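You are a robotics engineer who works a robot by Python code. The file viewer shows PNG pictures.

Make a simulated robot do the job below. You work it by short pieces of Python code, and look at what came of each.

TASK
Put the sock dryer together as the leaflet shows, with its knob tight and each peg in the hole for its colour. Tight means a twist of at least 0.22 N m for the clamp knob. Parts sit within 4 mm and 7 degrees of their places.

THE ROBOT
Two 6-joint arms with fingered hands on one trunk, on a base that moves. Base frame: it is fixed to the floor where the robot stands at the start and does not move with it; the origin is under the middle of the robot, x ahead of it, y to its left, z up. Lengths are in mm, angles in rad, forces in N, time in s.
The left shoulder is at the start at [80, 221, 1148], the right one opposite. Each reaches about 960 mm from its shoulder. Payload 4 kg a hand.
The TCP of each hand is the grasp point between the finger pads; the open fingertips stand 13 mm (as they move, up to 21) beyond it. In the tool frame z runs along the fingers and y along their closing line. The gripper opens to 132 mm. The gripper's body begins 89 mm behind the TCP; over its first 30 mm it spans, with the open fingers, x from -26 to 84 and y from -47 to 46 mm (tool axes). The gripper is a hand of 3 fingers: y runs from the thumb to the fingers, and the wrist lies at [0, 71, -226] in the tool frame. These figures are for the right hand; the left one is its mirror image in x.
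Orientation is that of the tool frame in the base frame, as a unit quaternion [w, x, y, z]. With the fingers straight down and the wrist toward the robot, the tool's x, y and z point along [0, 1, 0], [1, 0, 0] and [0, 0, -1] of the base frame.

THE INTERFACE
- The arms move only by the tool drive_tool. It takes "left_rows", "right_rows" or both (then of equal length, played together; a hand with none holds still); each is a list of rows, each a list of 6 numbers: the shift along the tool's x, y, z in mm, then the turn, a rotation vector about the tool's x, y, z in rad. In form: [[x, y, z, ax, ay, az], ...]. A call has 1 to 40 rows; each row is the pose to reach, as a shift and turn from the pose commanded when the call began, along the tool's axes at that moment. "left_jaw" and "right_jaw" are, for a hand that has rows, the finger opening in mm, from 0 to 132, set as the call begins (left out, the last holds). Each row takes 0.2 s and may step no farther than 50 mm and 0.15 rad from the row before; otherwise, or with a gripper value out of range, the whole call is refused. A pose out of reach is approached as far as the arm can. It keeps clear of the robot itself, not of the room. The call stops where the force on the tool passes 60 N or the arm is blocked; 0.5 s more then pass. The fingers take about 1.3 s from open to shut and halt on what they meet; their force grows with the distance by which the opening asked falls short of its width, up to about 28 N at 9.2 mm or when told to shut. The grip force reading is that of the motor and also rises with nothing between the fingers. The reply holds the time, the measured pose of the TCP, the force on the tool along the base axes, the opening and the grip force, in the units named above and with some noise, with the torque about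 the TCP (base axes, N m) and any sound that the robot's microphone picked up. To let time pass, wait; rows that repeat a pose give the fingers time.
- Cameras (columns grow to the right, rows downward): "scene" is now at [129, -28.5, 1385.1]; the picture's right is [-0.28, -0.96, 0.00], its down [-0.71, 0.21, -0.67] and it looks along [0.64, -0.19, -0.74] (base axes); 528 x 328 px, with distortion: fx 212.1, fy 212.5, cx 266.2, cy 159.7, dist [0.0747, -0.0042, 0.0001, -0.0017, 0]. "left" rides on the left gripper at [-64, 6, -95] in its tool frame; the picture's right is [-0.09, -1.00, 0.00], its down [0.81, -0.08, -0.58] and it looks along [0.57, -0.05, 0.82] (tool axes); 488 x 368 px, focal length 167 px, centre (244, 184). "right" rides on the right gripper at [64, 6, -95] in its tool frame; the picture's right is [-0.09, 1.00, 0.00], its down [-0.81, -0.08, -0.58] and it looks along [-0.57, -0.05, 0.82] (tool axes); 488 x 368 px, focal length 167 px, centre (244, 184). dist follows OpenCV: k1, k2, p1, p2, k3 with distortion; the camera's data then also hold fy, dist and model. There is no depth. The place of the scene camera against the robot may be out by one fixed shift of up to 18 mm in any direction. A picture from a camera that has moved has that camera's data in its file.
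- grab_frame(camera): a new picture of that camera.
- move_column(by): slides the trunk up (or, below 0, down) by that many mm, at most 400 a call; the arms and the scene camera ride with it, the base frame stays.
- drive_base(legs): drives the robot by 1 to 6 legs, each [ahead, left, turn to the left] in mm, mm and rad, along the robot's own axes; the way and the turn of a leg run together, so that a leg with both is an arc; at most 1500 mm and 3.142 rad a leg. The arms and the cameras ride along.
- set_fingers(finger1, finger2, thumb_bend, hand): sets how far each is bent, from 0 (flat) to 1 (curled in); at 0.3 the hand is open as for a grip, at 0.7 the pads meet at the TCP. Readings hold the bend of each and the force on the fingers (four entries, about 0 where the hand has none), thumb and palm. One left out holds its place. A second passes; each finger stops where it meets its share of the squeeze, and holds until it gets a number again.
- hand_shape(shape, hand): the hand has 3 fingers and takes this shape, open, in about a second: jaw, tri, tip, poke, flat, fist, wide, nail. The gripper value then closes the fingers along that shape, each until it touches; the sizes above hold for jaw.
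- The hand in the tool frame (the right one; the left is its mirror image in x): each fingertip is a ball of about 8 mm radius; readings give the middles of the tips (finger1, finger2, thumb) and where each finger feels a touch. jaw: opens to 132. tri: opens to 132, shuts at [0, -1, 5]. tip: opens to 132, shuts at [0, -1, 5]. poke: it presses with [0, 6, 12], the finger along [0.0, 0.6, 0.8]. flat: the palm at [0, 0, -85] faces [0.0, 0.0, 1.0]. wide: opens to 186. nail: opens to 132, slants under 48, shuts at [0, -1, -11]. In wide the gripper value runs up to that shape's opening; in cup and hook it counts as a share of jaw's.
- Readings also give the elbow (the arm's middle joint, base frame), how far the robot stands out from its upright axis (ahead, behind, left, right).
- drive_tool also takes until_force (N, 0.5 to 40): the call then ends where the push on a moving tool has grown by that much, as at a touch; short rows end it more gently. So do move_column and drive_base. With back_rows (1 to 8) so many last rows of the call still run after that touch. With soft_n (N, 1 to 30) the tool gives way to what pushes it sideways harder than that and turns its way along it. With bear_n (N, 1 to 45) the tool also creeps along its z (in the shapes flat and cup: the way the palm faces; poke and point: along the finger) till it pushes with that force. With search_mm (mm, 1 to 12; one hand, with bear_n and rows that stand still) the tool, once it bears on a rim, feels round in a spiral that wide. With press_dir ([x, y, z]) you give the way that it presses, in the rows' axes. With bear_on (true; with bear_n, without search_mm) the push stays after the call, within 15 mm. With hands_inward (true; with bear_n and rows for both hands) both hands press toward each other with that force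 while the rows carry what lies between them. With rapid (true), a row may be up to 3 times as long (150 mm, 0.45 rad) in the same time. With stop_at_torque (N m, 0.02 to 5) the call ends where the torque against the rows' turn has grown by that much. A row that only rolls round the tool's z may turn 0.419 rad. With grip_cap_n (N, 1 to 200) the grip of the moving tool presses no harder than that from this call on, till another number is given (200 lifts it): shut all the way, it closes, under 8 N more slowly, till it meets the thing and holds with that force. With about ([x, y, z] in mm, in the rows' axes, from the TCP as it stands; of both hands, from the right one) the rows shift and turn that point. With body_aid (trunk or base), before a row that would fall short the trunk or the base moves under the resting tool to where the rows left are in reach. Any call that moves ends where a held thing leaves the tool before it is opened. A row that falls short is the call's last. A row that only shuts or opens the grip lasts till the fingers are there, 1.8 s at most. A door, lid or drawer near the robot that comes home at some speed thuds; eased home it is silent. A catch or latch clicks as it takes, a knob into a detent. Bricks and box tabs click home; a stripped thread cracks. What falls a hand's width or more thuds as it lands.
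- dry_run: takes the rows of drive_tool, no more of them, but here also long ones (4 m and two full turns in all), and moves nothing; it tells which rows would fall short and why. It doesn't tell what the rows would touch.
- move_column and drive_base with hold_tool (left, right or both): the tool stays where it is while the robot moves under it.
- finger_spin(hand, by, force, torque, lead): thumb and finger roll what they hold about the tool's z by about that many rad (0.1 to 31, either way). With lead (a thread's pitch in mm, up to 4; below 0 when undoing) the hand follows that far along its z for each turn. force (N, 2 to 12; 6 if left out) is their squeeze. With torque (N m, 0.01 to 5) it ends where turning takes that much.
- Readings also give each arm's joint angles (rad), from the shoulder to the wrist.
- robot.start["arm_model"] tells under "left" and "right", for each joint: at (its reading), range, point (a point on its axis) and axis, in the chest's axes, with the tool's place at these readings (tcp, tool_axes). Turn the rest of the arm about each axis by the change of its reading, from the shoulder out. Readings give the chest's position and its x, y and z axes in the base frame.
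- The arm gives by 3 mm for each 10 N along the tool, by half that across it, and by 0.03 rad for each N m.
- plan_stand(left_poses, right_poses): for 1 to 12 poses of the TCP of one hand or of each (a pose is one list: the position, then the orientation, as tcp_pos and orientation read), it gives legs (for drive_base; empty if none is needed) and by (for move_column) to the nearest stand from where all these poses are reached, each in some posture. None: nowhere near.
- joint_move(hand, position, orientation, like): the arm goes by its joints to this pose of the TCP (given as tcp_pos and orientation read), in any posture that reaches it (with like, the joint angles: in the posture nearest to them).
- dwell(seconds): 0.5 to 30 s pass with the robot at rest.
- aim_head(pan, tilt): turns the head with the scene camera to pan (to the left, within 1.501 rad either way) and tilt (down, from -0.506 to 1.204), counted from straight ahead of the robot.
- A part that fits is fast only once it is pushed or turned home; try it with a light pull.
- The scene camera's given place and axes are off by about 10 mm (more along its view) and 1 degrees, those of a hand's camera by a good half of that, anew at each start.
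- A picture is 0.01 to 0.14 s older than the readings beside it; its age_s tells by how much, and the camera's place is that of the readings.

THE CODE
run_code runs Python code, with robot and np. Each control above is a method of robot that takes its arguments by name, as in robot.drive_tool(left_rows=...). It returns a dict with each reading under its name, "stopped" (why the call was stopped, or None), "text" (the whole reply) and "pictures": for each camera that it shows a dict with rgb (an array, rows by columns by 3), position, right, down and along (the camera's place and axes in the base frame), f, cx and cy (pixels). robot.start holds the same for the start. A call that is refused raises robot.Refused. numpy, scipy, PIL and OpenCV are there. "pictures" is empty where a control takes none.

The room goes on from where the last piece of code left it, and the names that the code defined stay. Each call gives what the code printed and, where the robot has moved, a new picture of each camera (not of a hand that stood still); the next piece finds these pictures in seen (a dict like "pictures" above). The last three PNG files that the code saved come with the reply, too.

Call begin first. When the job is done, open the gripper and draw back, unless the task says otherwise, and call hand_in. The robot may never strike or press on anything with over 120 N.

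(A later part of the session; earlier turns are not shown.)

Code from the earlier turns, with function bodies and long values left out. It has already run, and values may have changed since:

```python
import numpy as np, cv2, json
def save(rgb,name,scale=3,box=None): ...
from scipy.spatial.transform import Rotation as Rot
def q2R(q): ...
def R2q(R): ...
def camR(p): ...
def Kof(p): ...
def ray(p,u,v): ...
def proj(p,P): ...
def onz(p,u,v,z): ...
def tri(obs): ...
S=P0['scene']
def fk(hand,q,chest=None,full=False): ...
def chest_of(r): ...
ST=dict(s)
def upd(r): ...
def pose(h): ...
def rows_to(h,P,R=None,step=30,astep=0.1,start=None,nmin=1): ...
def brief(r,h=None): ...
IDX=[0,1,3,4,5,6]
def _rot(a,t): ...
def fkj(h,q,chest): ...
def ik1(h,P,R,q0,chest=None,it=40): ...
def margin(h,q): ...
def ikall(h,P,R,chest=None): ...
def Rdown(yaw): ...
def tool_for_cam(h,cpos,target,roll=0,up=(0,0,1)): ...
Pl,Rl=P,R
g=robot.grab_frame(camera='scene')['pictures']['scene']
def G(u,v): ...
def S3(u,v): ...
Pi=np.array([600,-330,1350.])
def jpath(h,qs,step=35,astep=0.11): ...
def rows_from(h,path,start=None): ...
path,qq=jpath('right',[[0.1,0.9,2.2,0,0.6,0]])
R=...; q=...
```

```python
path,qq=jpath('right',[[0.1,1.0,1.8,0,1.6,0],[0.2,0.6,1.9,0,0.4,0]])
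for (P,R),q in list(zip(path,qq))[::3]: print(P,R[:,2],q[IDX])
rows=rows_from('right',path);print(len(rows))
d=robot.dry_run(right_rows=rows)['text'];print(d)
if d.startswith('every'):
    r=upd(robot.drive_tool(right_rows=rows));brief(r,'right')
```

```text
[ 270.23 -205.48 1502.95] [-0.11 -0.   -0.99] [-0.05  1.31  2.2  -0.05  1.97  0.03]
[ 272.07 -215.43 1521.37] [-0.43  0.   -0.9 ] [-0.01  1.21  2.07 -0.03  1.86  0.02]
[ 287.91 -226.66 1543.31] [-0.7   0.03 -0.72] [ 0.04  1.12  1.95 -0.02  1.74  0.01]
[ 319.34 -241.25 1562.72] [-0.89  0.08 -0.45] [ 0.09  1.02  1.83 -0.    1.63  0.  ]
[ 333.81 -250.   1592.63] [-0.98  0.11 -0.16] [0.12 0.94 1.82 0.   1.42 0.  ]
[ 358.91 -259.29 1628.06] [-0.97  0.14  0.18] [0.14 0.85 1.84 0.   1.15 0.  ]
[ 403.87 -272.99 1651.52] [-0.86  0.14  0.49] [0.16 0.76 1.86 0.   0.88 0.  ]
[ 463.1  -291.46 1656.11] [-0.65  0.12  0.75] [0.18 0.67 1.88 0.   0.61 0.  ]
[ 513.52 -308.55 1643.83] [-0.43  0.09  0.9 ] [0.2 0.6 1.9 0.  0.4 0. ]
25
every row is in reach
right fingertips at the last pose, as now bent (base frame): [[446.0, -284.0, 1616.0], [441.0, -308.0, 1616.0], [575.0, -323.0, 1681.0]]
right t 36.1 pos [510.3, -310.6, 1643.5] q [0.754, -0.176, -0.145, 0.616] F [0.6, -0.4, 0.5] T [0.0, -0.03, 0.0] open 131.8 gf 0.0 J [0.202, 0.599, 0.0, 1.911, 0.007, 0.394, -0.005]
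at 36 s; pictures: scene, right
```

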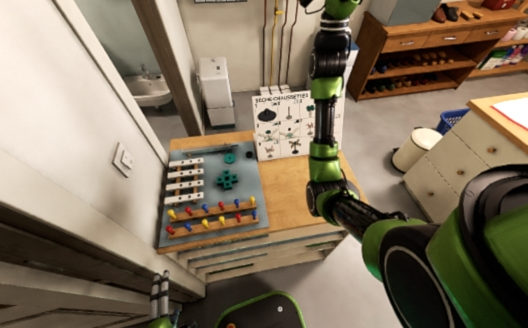

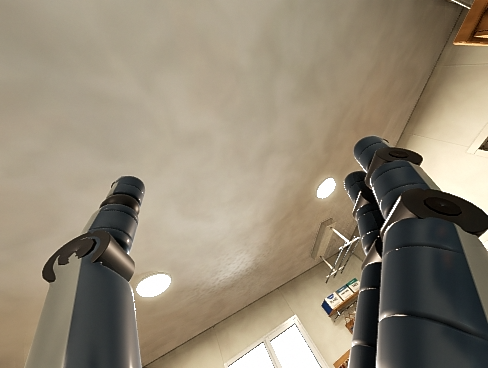

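```python
path,qq=jpath('right',[[0.3,0.4,2.0,0,-0.7,0],[0.45,0.3,2.1,0.9,-1.2,0.8]])
for (P,R),q in list(zip(path,qq))[::3]: print(P,R[:,2],q[IDX])
rows=rows_from('right',path);print(len(rows))
d=robot.dry_run(right_rows=rows)['text'];print(d)
if d.startswith('every'):
    r=upd(robot.drive_tool(right_rows=rows));brief(r,'right')
```

```text
[ 531.68 -318.57 1641.52] [-0.34  0.07  0.94] [ 0.21  0.58  1.92  0.01  0.29 -0.  ]
[ 596.25 -346.75 1611.91] [-0.01  0.    1.  ] [ 0.24  0.53  1.94  0.   -0.01 -0.  ]
[ 651.4  -376.52 1557.82] [ 0.3  -0.08  0.95] [ 0.27  0.47  1.97  0.   -0.32 -0.  ]
[ 689.65 -404.93 1483.16] [ 0.58 -0.18  0.79] [ 0.29  0.41  1.99  0.   -0.62 -0.  ]
[ 695.67 -424.94 1442.89] [ 0.68 -0.29  0.68] [ 0.32  0.39  2.01  0.13 -0.77  0.11]
[ 695.82 -436.35 1411.85] [ 0.74 -0.39  0.55] [ 0.35  0.36  2.04  0.32 -0.88  0.28]
[ 695.21 -435.89 1378.18] [ 0.82 -0.43  0.38] [ 0.39  0.34  2.06  0.51 -0.99  0.46]
[ 691.11 -422.3  1344.6 ] [ 0.9  -0.39  0.2 ] [ 0.42  0.32  2.08  0.72 -1.1   0.64]
[ 682.13 -399.93 1317.99] [ 0.95 -0.3   0.04] [ 0.45  0.3   2.1   0.9  -1.2   0.8 ]
25
every row is in reach
right fingertips at the last pose, as now bent (base frame): [[665.0, -466.0, 1348.0], [664.0, -471.0, 1324.0], [708.0, -330.0, 1301.0]]
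right t 42.3 pos [681.3, -398.4, 1318.6] q [0.192, 0.694, -0.022, 0.693] F [-0.7, -0.5, 0.0] T [0.0, -0.01, -0.02] open 131.8 gf 0.0 J [0.447, 0.302, 0.0, 2.105, 0.895, -1.204, 0.806]
at 42 s; pictures: scene, right
```

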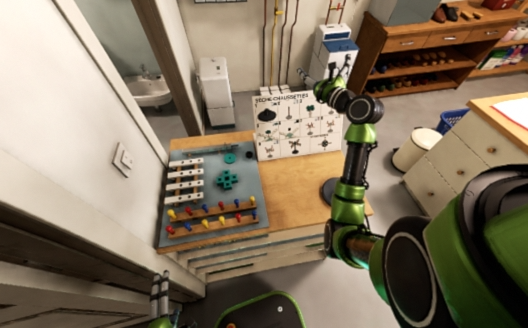

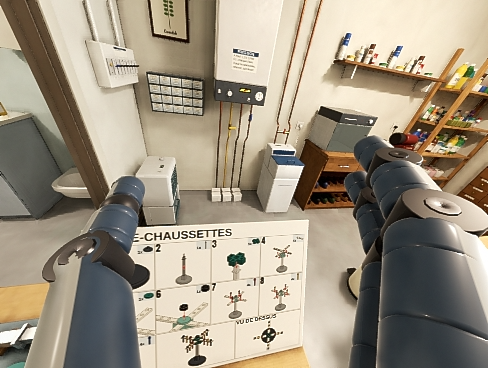

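```python
sc,rc=seen['scene'],seen['right']
TR=tri([(sc,346,88.5),(rc,309.5,220.5)]);BR=tri([(sc,341,149.5),(rc,303,347)]);print(TR,BR)
save(sc['rgb'],'a.png',8,(235,70,365,175))
save(rc['rgb'],'b.png',6,(120,205,320,368))
def plan_line(h,P,R,n=12):
    Pa,Ra=pose(h);q=np.array(ST[h+'_joint angles']);w=Rot.from_matrix(Ra.T@R).as_rotvec();mm=9;ok=True
    for t in np.linspace(0,1,n+1)[1:]:
        q,o=ik1(h,Pa+(P-Pa)*t,Ra@Rot.from_rotvec(w*t).as_matrix(),q);ok&=o;mm=min(mm,margin(h,q))
    return ok,round(mm,2),q[IDX].round(2),fkj(h,q,chest_of(ST))[3][[2,4]].round(0).tolist()
def go(h,P,R=None,step=35,astep=0.11,jaw=None,check=True,show=True,**kw):
    if R is None:R=pose(h)[1]
    rows=rows_to(h,P,R,step,astep)
    if check:
        d=robot.dry_run(**{h+'_rows':rows[-40:] if len(rows)<=40 else rows[::2]})['text']
        if not d.startswith('every'): print('DRY:',d);raise RuntimeError('not reachable')
    while len(rows)>40:
        r=upd(robot.drive_tool(**{h+'_rows':rows[:40]},**kw))
        if r['stopped']: brief(r,h);return r
        rows=rows_to(h,P,R,step,astep)
    a={h+'_rows':rows}
    if jaw is not None:a[h+'_jaw']=jaw
    r=upd(robot.drive_tool(**a,**kw))
    if show or r['stopped']:brief(r,h)
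    return r
```

```text
(array([ 746.19, -555.75, 1185.39]), [3.0, 3.0]) (array([ 638.3 , -560.17,  937.02]), [9.9, 9.9])
at 42 s; pictures: a.png, b.png
```

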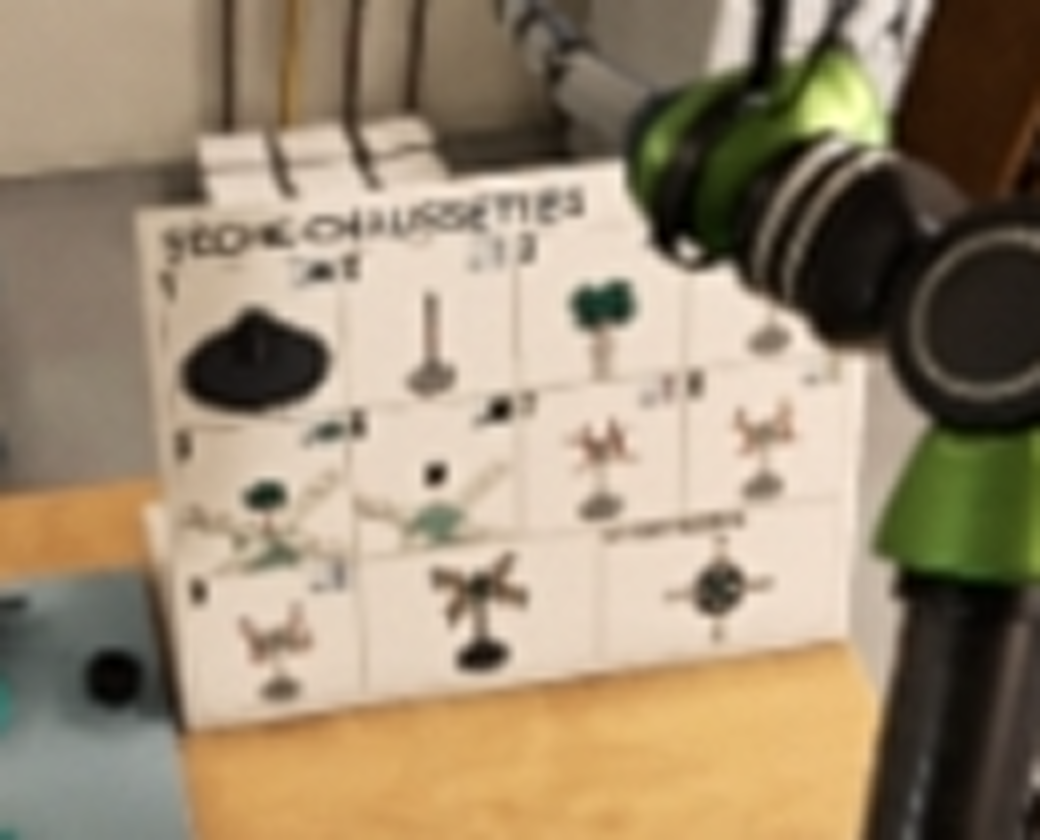

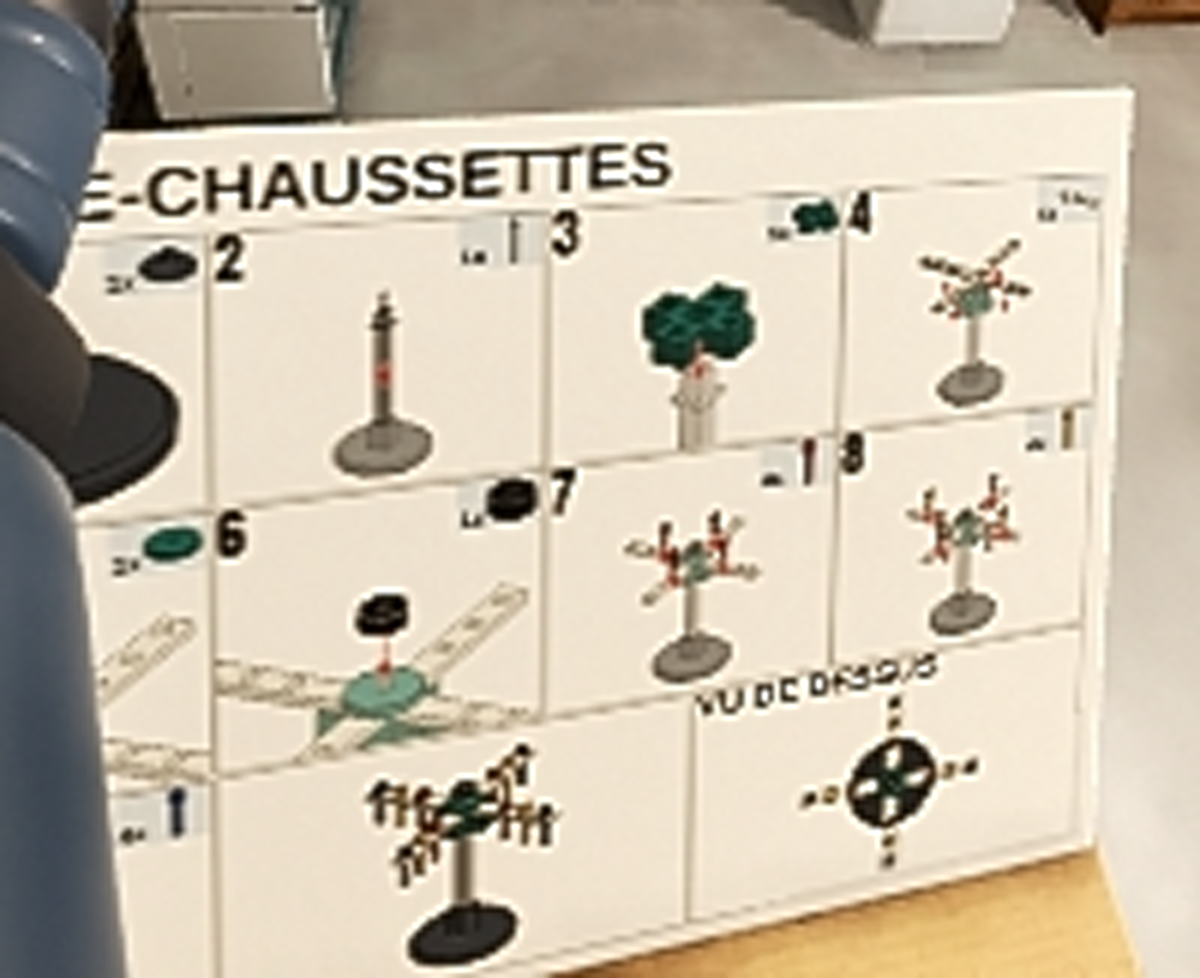

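```python
BL=np.array([746,-185,855.]);TL=np.array([886,-204,1131.])
BR=onz(sc,235+848/8,70+640/8,855);print(BR,onz(rc,303,346.5,855))
ex=(BR-BL)/np.linalg.norm(BR-BL);ey=TL-BL;ey-=ex*(ey@ex);H_=np.linalg.norm(ey);ey/=H_;nrm=np.cross(ex,ey);W_=np.linalg.norm(BR-BL);print(ex,ey,nrm,W_,H_)
print(proj(rc,[BL,BR,TL,BR+ey*H_]))
def leafpose(u,v,d):
    T=BL+ex*u*W_+ey*v*H_;return tool_for_cam('right',T+nrm*d,T,0)
P,R=leafpose(.5,.55,250);print(P,R[:,2],plan_line('right',P,R))
```

```text
[ 693.07 -604.93  855.  ] [ 644.09 -609.99  855.  ]
[-0.13 -0.99  0.  ] [ 0.45 -0.06  0.89] [-0.88  0.11  0.46] 423.2555485705017 310.05675852376453
[[103.08 357.42]
 [290.77 322.8 ]
 [ 96.41 209.88]
 [301.22 207.72]]
[ 679.08 -388.92 1070.77] [ 0.98 -0.12  0.14] (True, 0.49, array([ 0.52,  0.11,  1.47,  1.61, -1.09, -0.16]), [[150.0, -261.0, 1078.0], [448.0, -431.0, 1046.0]])
at 42 s; pictures: none, as the robot has not moved
```

```python
Pt,Rt=pose('right')
print(proj(rc,[Pt+Rt@np.array(x) for x in ST['right_fingertips']]))
for p in(S,g,sc,rc): print({a:b for a,b in p.items() if a!='rgb'})
save(rc['rgb'],'a.png',3)
save(sc['rgb'],'b.png',3)
```

```text
[[359.34 152.17]
 [349.34 182.46]
 [139.62 185.26]]
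{'position': array([ 129. ,  -28.5, 1385.1]), 'right': array([-0.28, -0.96,  0.  ]), 'down': array([-0.71,  0.21, -0.67]), 'along': array([ 0.64, -0.19, -0.74]), 'f': 212.1, 'cx': 266.2, 'cy': 159.7, 'fy': 212.5, 'dist': array([ 0.07, -0.  ,  0.  , -0.  ,  0.  ]), 'model': 'radial', 'age_s': 0.054}
{'position': array([ 123.7,  -28.4, 1676.9]), 'right': array([-0.3 , -0.95,  0.  ]), 'down': array([-0.75,  0.23, -0.62]), 'along': array([ 0.59, -0.18, -0.78]), 'f': 212.1, 'cx': 266.2, 'cy': 159.7, 'fy': 212.5, 'dist': array([ 0.07, -0.  ,  0.  , -0.  ,  0.  ]), 'model': 'radial', 'age_s': 0.03}
{'position': array([ 123.2,  -29.2, 1677. ]), 'right': array([-0.3 , -0.95, -0.  ]), 'down': array([-0.75,  0.23, -0.62]), 'along': array([ 0.59, -0.18, -0.78]), 'f': 212.1, 'cx': 266.2, 'cy': 159.7, 'fy': 212.5, 'dist': array([ 0.07, -0.  ,  0.  , -0.  ,  0.  ]), 'model': 'radial', 'age_s': 0.036}
{'position': array([ 593.1, -361.3, 1377.1]), 'right': array([-0.3 , -0.94,  0.15]), 'down': array([-0.56,  0.05, -0.83]), 'along': array([ 0.77, -0.33, -0.54]), 'f': 167.2, 'cx': 244.0, 'cy': 184.0, 'age_s': 0.026}
at 42 s; pictures: a.png, b.png
```

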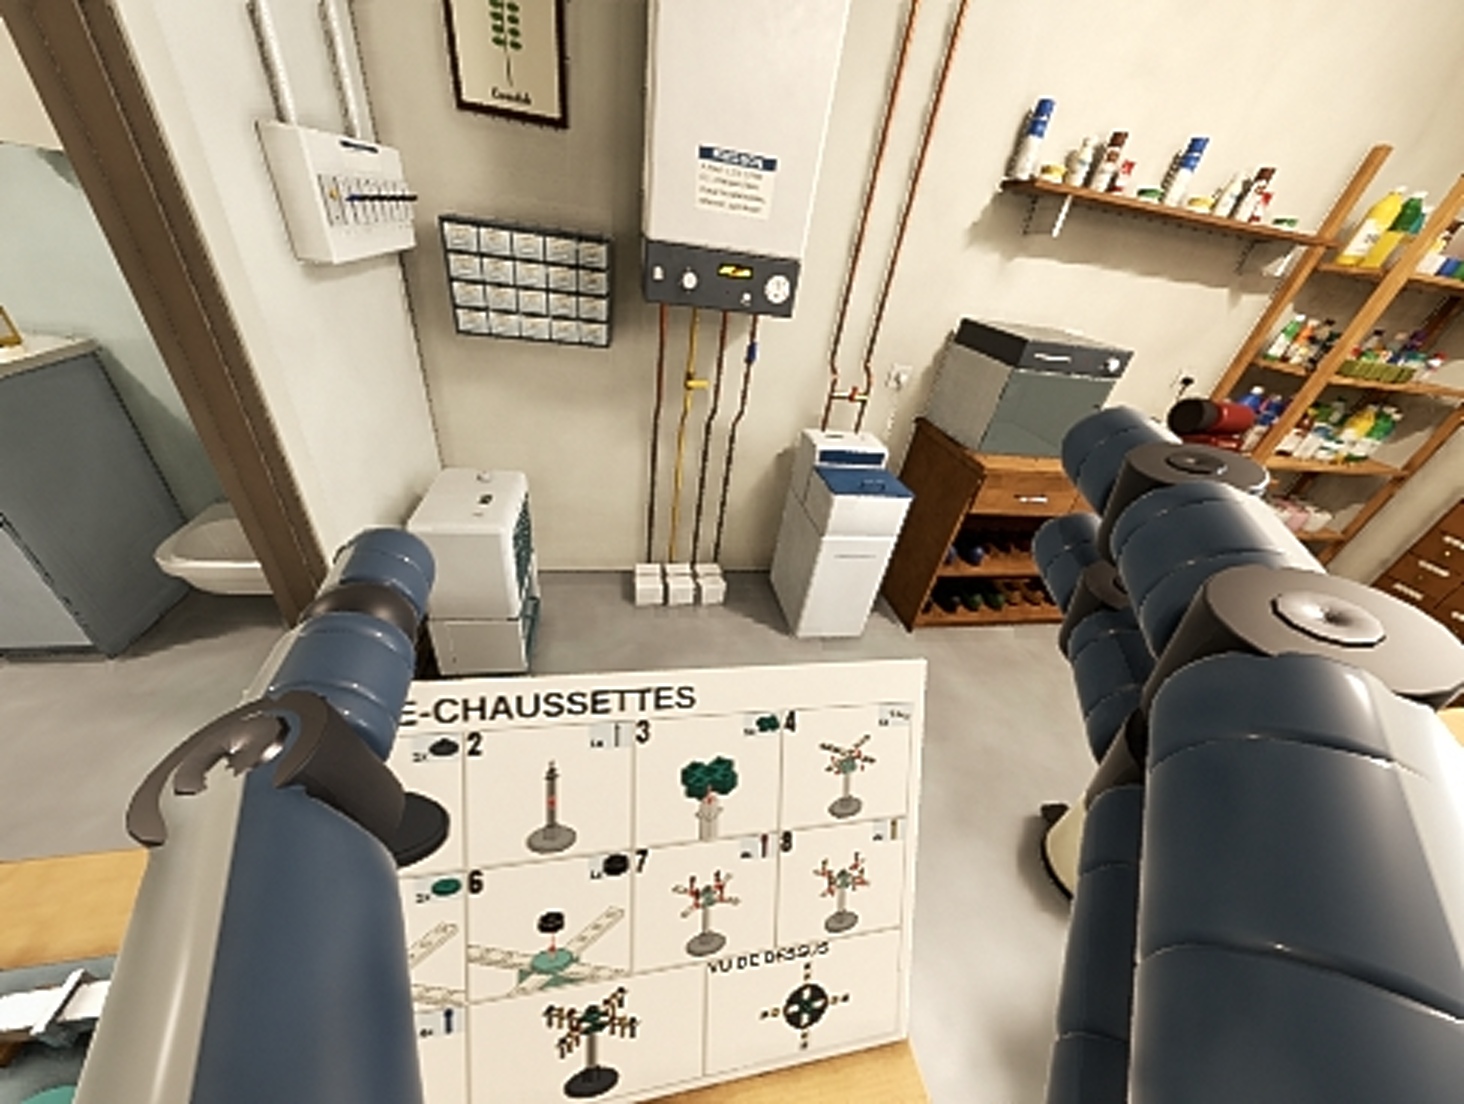

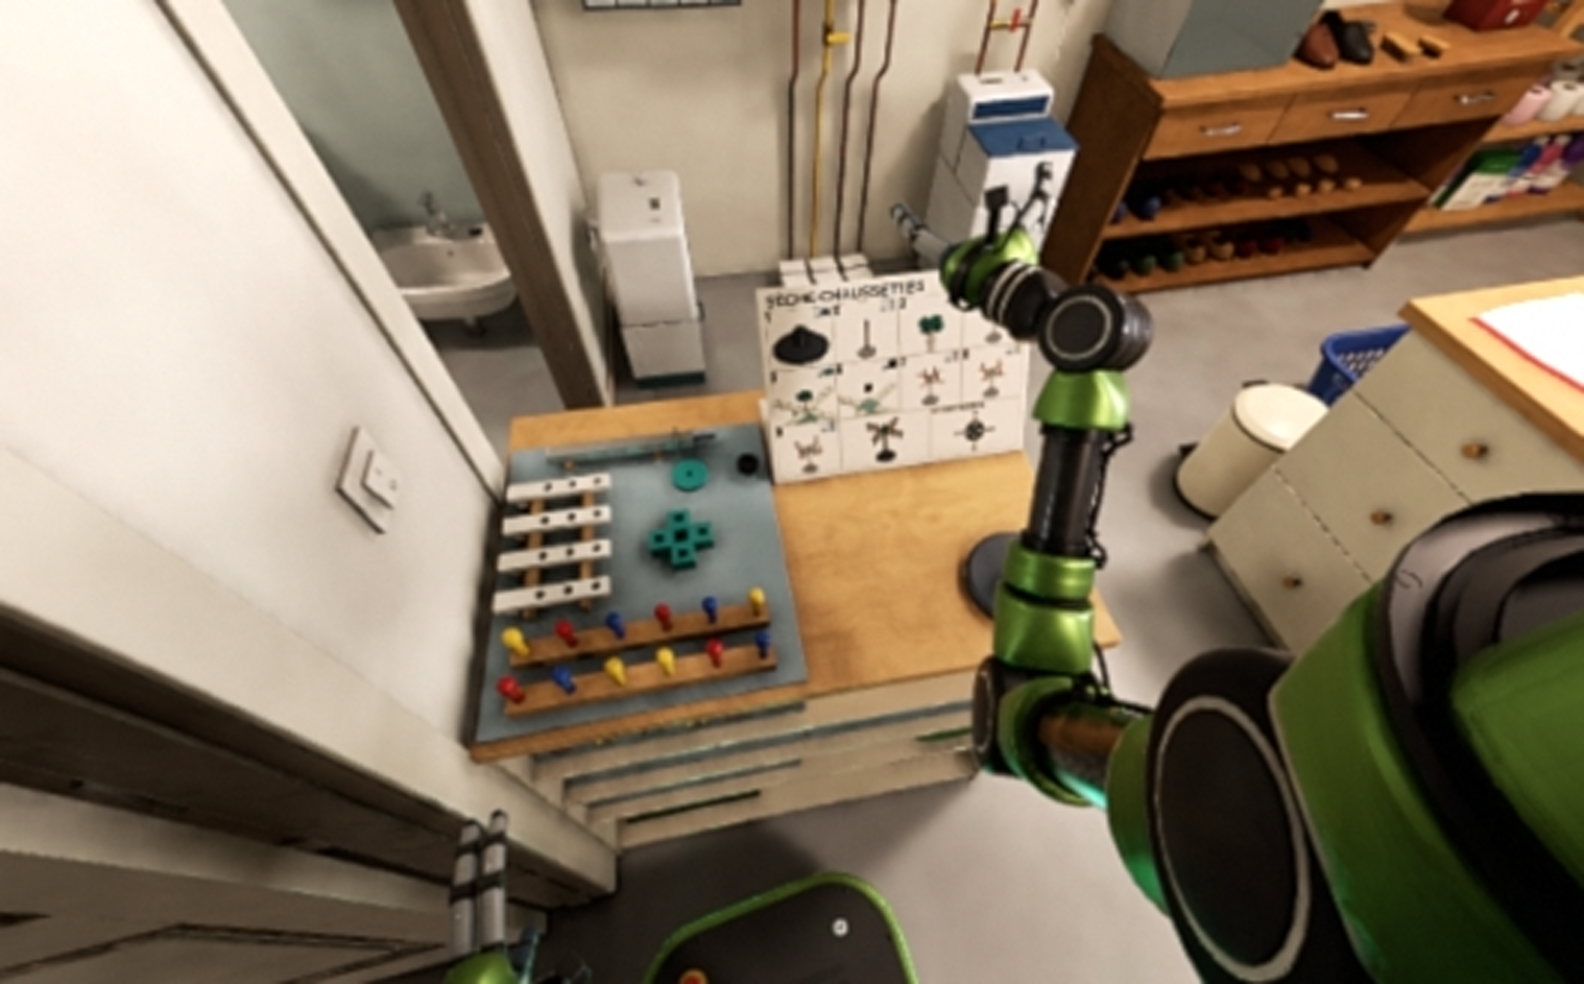

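```python
for k,a,b in[('boxTL',(780,262),(635,565)),('blue',(1075,146),(914,496)),('valve',(836,38),(693,383)),('redvalve',(1015,20),(852,393)),('dehum button',(654,203),(486,499)),('leafBR',(1023,450),(910,1040)),('p1',(868,387),(551,921)),('hub3',(931,325),(709,776)),('top',(975,430),(806,1005)),('S',(922,285),(690,697))]:
    print(k,tri([(sc,a[0]/3-.33,a[1]/3-.33),(rc,b[0]/3-.33,b[1]/3-.33)]))
```

```text
boxTL (array([2334.68, -651.3 ,  161.71]), [32.9, 32.9])
blue (array([ 1373.68, -1074.15,   972.72]), [14.4, 14.4])
valve (array([2485.7 , -885.15,  865.98]), [11.6, 11.6])
redvalve (array([ 2422.  , -1527.75,   877.25]), [9.8, 9.8])
dehum button (array([2060.94, -167.51,  622.82]), [26.3, 26.3])
leafBR (array([ 639.62, -561.05,  934.43]), [10.7, 10.7])
p1 (array([ 740.53, -337.77, 1027.09]), [13.2, 13.2])
hub3 (array([ 761.38, -431.81, 1103.73]), [10.6, 10.6])
top (array([ 670.97, -488.2 ,  967.92]), [10.8, 10.8])
S (array([ 786.6 , -421.32, 1150.78]), [11.8, 11.8])
at 42 s; pictures: none, as the robot has not moved
```

```python
import pickle,os
VIEWS=[]
def snap(cam,tag=''):
    rs=upd(robot.dwell(seconds=0.5))
    p=robot.grab_frame(camera=cam)['pictures'][cam];p=dict(p);p['cam']=cam;p['tag']=tag
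    p['chest']=chest_of(ST);p['head']=ST.get('head pan, tilt')
    if cam!='scene':
        p['tP'],p['tR']=pose(cam);p['q']=ST[cam+'_joint angles']
    VIEWS.append(p);return p
v0=snap('right','cal')
cands=[]
for cp,tg,roll in[((600,-380,1250),(800,-390,1020),0),((520,-250,1280),(760,-330,950),15),((560,-120,1250),(720,-100,870),40)]:
    P,R=tool_for_cam('right',np.array(cp,float),tg,roll);print(P,R[:,2],plan_line('right',P,R));cands.append((P,R))
go('right',*cands[0]);v1=snap('right','cal')
save(v1['rgb'],'a.png',3)
```

```text
[ 677.84 -382.96 1164.96] [ 0.97 -0.05 -0.24] (True, 0.47, array([ 0.53,  0.23,  1.86,  1.17, -1.39,  0.69]), [[185.0, -282.0, 1089.0], [457.0, -442.0, 1226.0]])
[ 588.88 -272.8  1190.36] [ 0.84 -0.44 -0.31] (True, 0.2, array([ 0.05, -0.11,  2.37,  0.35, -0.92,  1.55]), [[76.0, -221.0, 1069.0], [365.0, -236.0, 1256.0]])
[ 607.4  -115.23 1144.98] [ 0.76 -0.28 -0.58] (True, 0.28, array([-0.32,  0.04,  2.23,  0.07, -1.04,  2.09]), [[131.0, -204.0, 1073.0], [403.0, -115.0, 1264.0]])
right t 44.4 pos [679.5, -382.8, 1163.0] q [0.043, 0.788, 0.019, 0.613] F [0.3, -0.5, 0.4] T [-0.01, 0.01, -0.02] open 131.8 gf 0.0 J [0.532, 0.23, 0.0, 1.857, 1.173, -1.391, 0.686]
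at 45 s; pictures: scene, right, a.png
```

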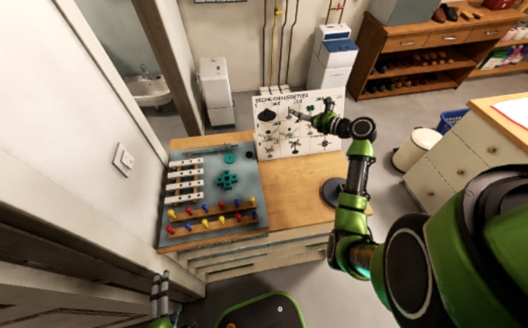

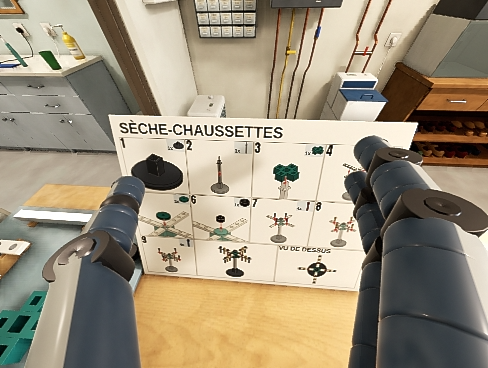

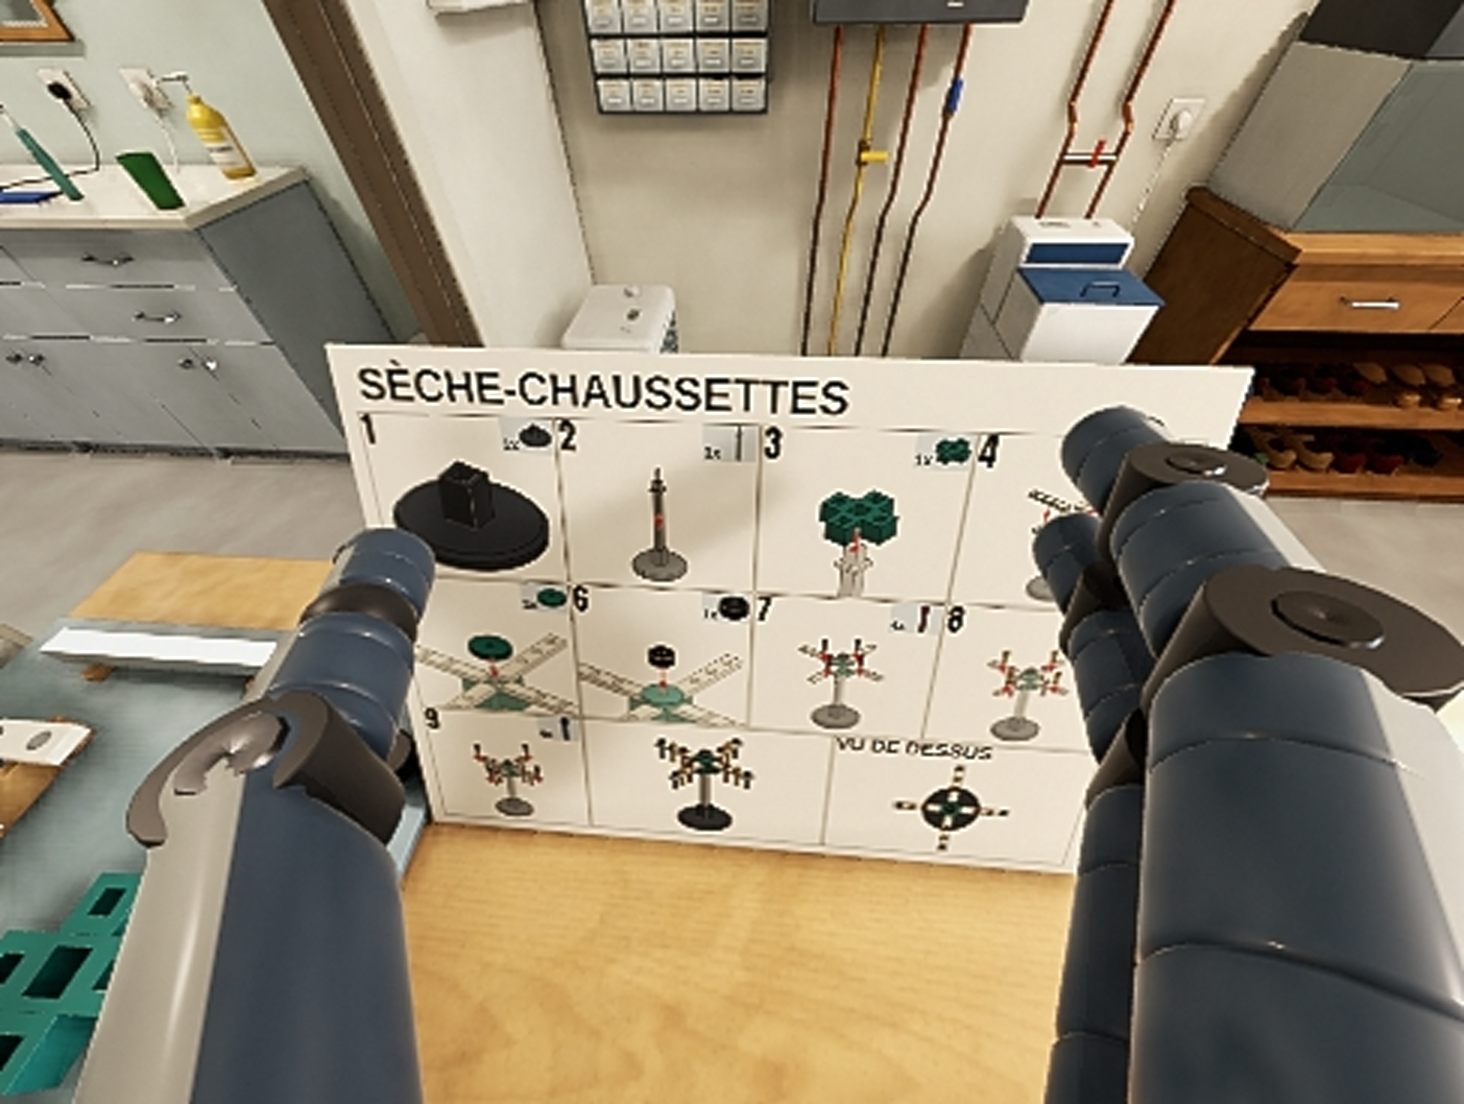

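```python
for k,a,b in[('p1',(661,657),(551,921)),('hub3',(857,515),(709,776)),('top',(951,808),(806,1005)),('S',(838,398),(686,697)),('TR',(1255,368),(928,660)),('fin',(705,816),(590,1082))]:
    print(k,tri([(v1,a[0]/3-.33,a[1]/3-.33),(v0,b[0]/3-.33,b[1]/3-.33)]))
go('right',*cands[1]);v2=snap('right','cal')
go('right',*cands[2]);v3=snap('right','cal')
save(v2['rgb'],'a.png',2)
save(v3['rgb'],'b.png',3)
```

```text
p1 (array([ 738.34, -347.32, 1008.75]), [0.4, 0.4])
hub3 (array([ 765.53, -445.39, 1085.08]), [0.2, 0.2])
top (array([ 671.88, -506.  ,  944.46]), [1.1, 1.1])
S (array([ 794.79, -433.91, 1128.29]), [0.9, 0.9])
TR (array([ 784.92, -604.14, 1143.28]), [0.9, 0.9])
fin (array([ 678.52, -366.07,  923.74]), [1.6, 1.6])
right t 46.5 pos [587.6, -273.7, 1191.8] q [0.117, 0.778, -0.221, 0.576] F [-1.3, -0.7, -0.8] T [0.0, 0.02, -0.03] open 131.8 gf 0.1 J [0.052, -0.115, 0.0, 2.372, 0.354, -0.918, 1.553]
right t 49.1 pos [608.6, -114.2, 1146.1] q [0.029, 0.854, -0.249, 0.455] F [-0.1, 0.2, -0.1] T [-0.02, 0.01, 0.02] open 131.8 gf 0.1 J [-0.319, 0.051, 0.0, 2.229, 0.065, -1.049, 2.091]
at 50 s; pictures: scene, right, a.png, b.png
```

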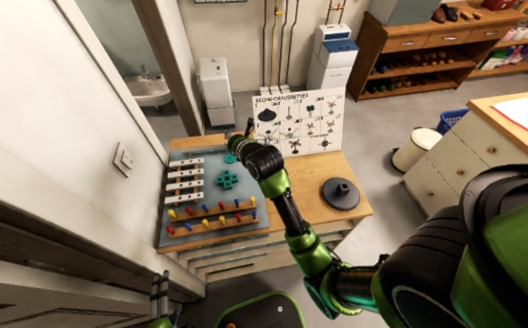

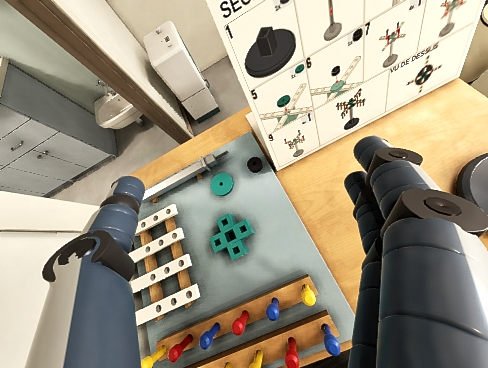

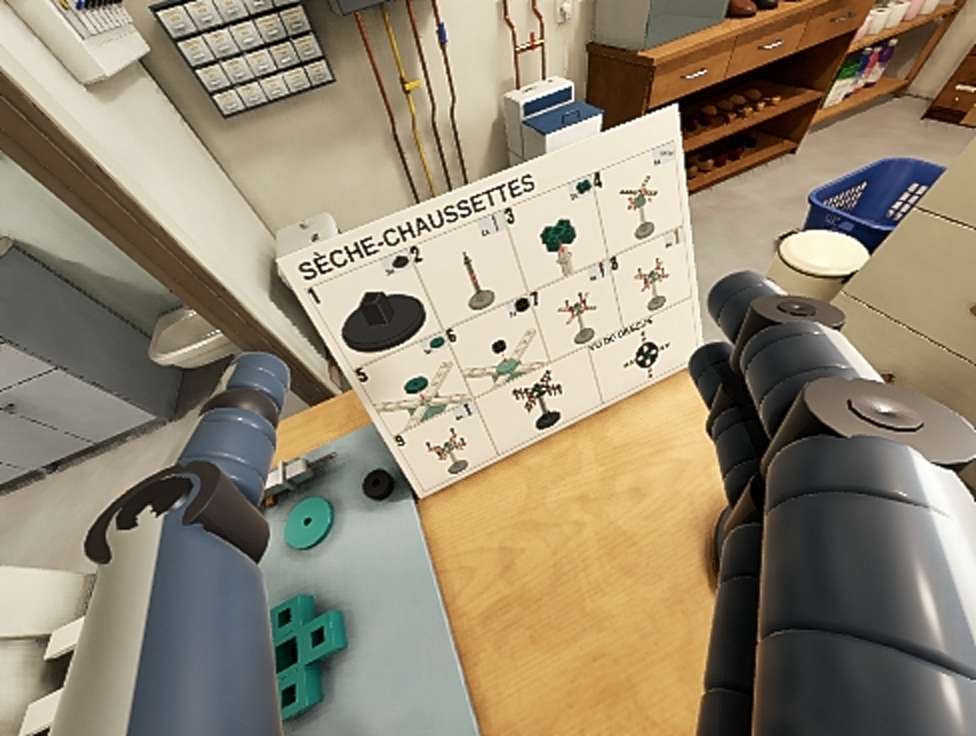

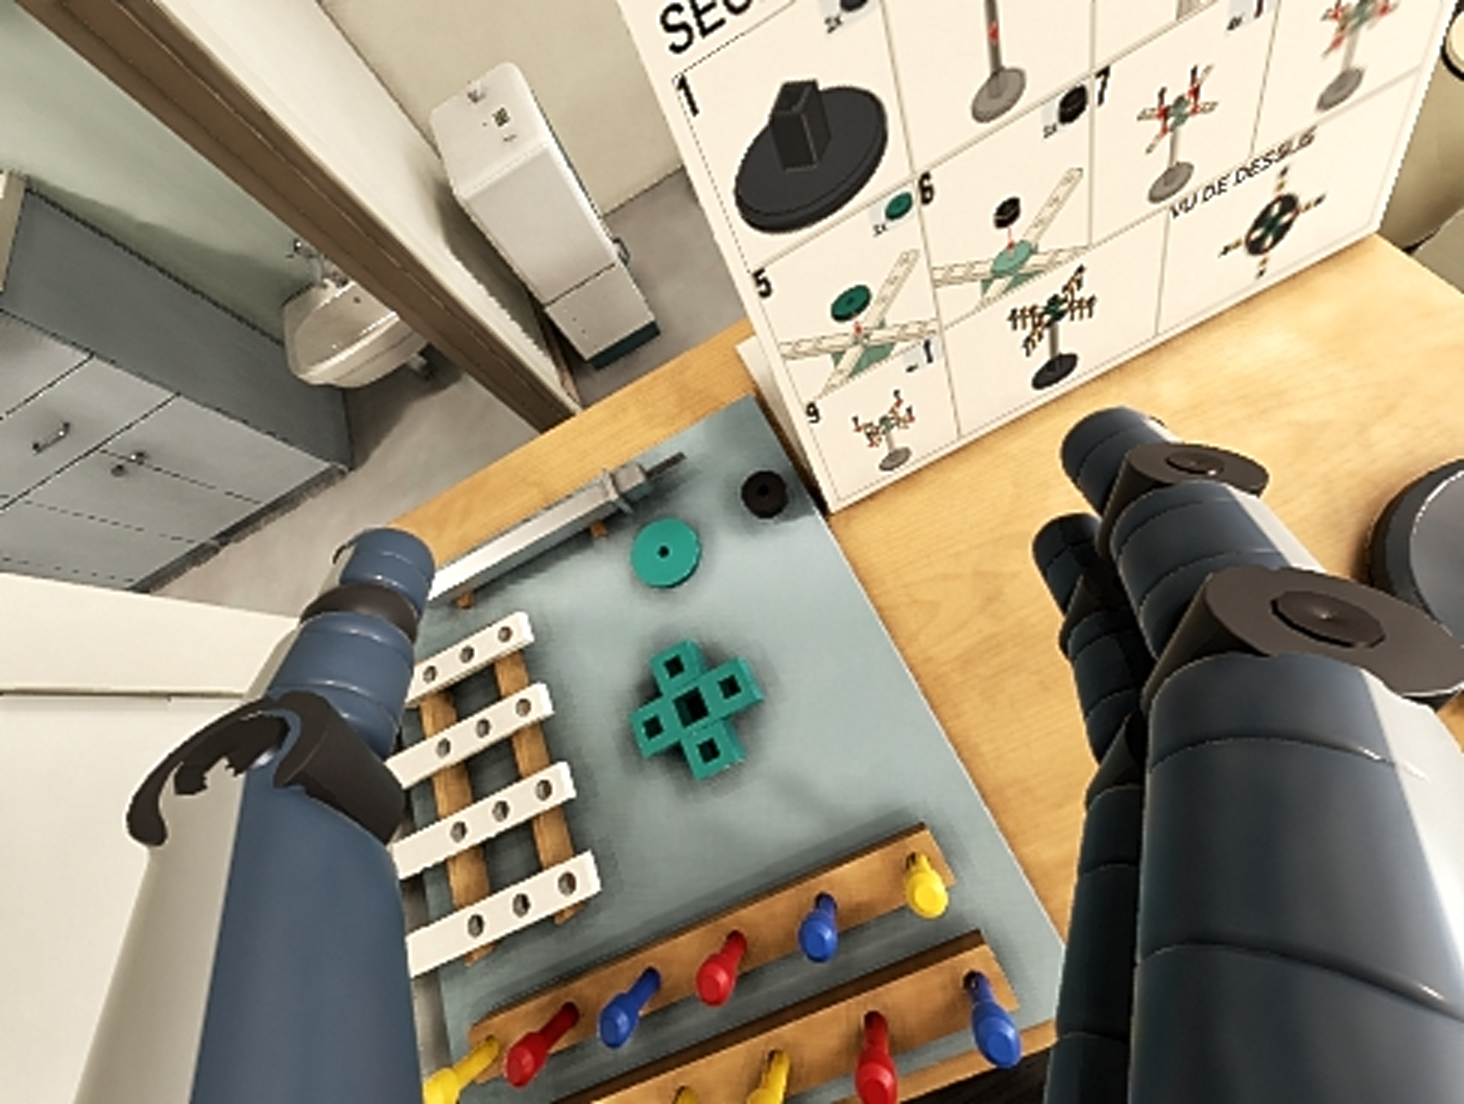

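```python
A=[];B=[];C=[];D=[];E=[]
for i in range(8):
    r=upd(robot.dwell(seconds=0.5));A.append(r['right_tcp_pos']);B.append(r['right_orientation']);D.append(r['right_joint angles'])
    E.append(r['chest position'])
    p=robot.grab_frame(camera='right')['pictures']['right'];C.append(np.r_[p['position'],np.array(p['along'])*1000])
for X in(A,B,C,D,E): print(np.mean(X,0).round(4).tolist(),np.std(X,0).round(4).tolist())
print(np.array(C))
print(np.array(A))
print(robot.grab_frame(camera='right')['text'])
print([x for x in dir(robot) if not x.startswith('_')])
```

```text
[608.4, -115.2125, 1146.4875] [0.0, 0.0331, 0.0331]
[0.029, 0.854, -0.249, 0.455] [0.0, 0.0, 0.0, 0.0]
[564.1, -120.4, 1251.875, 384.3875, 48.2, -921.9] [0.0, 0.0, 0.0433, 0.0331, 0.0, 0.0]
[-0.318, 0.049, 0.0, 2.227, 0.066, -1.047, 2.089] [0.0, 0.0, 0.0, 0.0, 0.0, 0.0, 0.0]
[0.8, -0.9, 1445.6] [0.0, 0.0, 0.0]
[[ 564.1 -120.4 1251.8  384.3   48.2 -921.9]
 [ 564.1 -120.4 1251.9  384.4   48.2 -921.9]
 [ 564.1 -120.4 1251.9  384.4   48.2 -921.9]
 [ 564.1 -120.4 1251.8  384.4   48.2 -921.9]
 [ 564.1 -120.4 1251.9  384.4   48.2 -921.9]
 [ 564.1 -120.4 1251.9  384.4   48.2 -921.9]
 [ 564.1 -120.4 1251.9  384.4   48.2 -921.9]
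 [ 564.1 -120.4 1251.9  384.4   48.2 -921.9]]
[[ 608.4 -115.3 1146.4]
 [ 608.4 -115.2 1146.5]
 [ 608.4 -115.2 1146.5]
 [ 608.4 -115.2 1146.5]
 [ 608.4 -115.2 1146.5]
 [ 608.4 -115.2 1146.5]
 [ 608.4 -115.2 1146.5]
 [ 608.4 -115.2 1146.5]]
taken
['Refused', 'start']
at 54 s; pictures: scene
```

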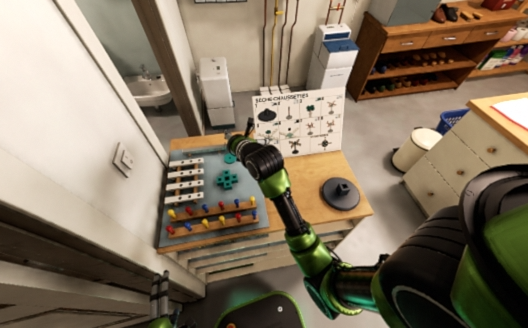

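```python
cands=[]
for cp,tg,roll in[((560,-20,1180),(660,0,870),60),((600,-60,1150),(680,0,870),95),((600,-200,1180),(720,-200,870),70),((560,-300,1150),(720,-330,930),35),((560,-400,1130),(740,-380,1000),5)]:
    P,R=tool_for_cam('right',np.array(cp,float),tg,roll);print(P,R[:,2],R[:,1],plan_line('right',P,R));cands.append((P,R))
```

```text
[ 597.83  -14.52 1071.2 ] [ 0.62 -0.38 -0.69] [-0.67 -0.71 -0.21] (True, 0.24, array([-0.63,  0.15,  1.92, -0.5 , -1.01,  2.76]), [[155.0, -166.0, 1081.0], [411.0, 22.0, 1212.0]])
[ 633.31  -38.73 1041.66] [ 0.53 -0.32 -0.79] [-0.77 -0.57 -0.28] (True, 0.08, array([-0.51,  0.2 ,  1.81, -0.43, -0.96,  2.92]), [[177.0, -167.0, 1086.0], [460.0, -7.0, 1199.0]])
[ 643.36 -202.41 1073.17] [ 0.48 -0.54 -0.69] [-0.87 -0.41 -0.28] (True, 0.18, array([-0.28,  0.14,  1.92, -0.5 , -0.95,  2.82]), [[168.0, -197.0, 1080.0], [474.0, -110.0, 1210.0]])
[ 629.53 -313.95 1059.06] [ 0.79 -0.48 -0.38] [-0.59 -0.76 -0.26] (True, 0.35, array([ 0.11, -0.12,  1.97,  0.54, -0.46,  1.51]), [[72.0, -221.0, 1069.0], [410.0, -259.0, 1126.0]])
[ 654.73 -388.79 1065.19] [ 1.    0.06 -0.01] [ 0.06 -1.    0.02] (True, 0.34, array([ 0.62,  0.14,  1.51,  1.53, -1.38,  0.08]), [[153.0, -274.0, 1080.0], [434.0, -473.0, 1070.0]])
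at 54 s; pictures: none, as the robot has not moved
```

```python
vs=[]
for c in cands[:4]:
    go('right',*c,show=False);vs.append(snap('right','cal'))
snap('scene','cal')
save(vs[0]['rgb'],'a.png',3);save(vs[1]['rgb'],'b.png',3);save(vs[3]['rgb'],'c.png',3)
```

```text
at 62 s; pictures: scene, right, a.png, b.png, c.png
```

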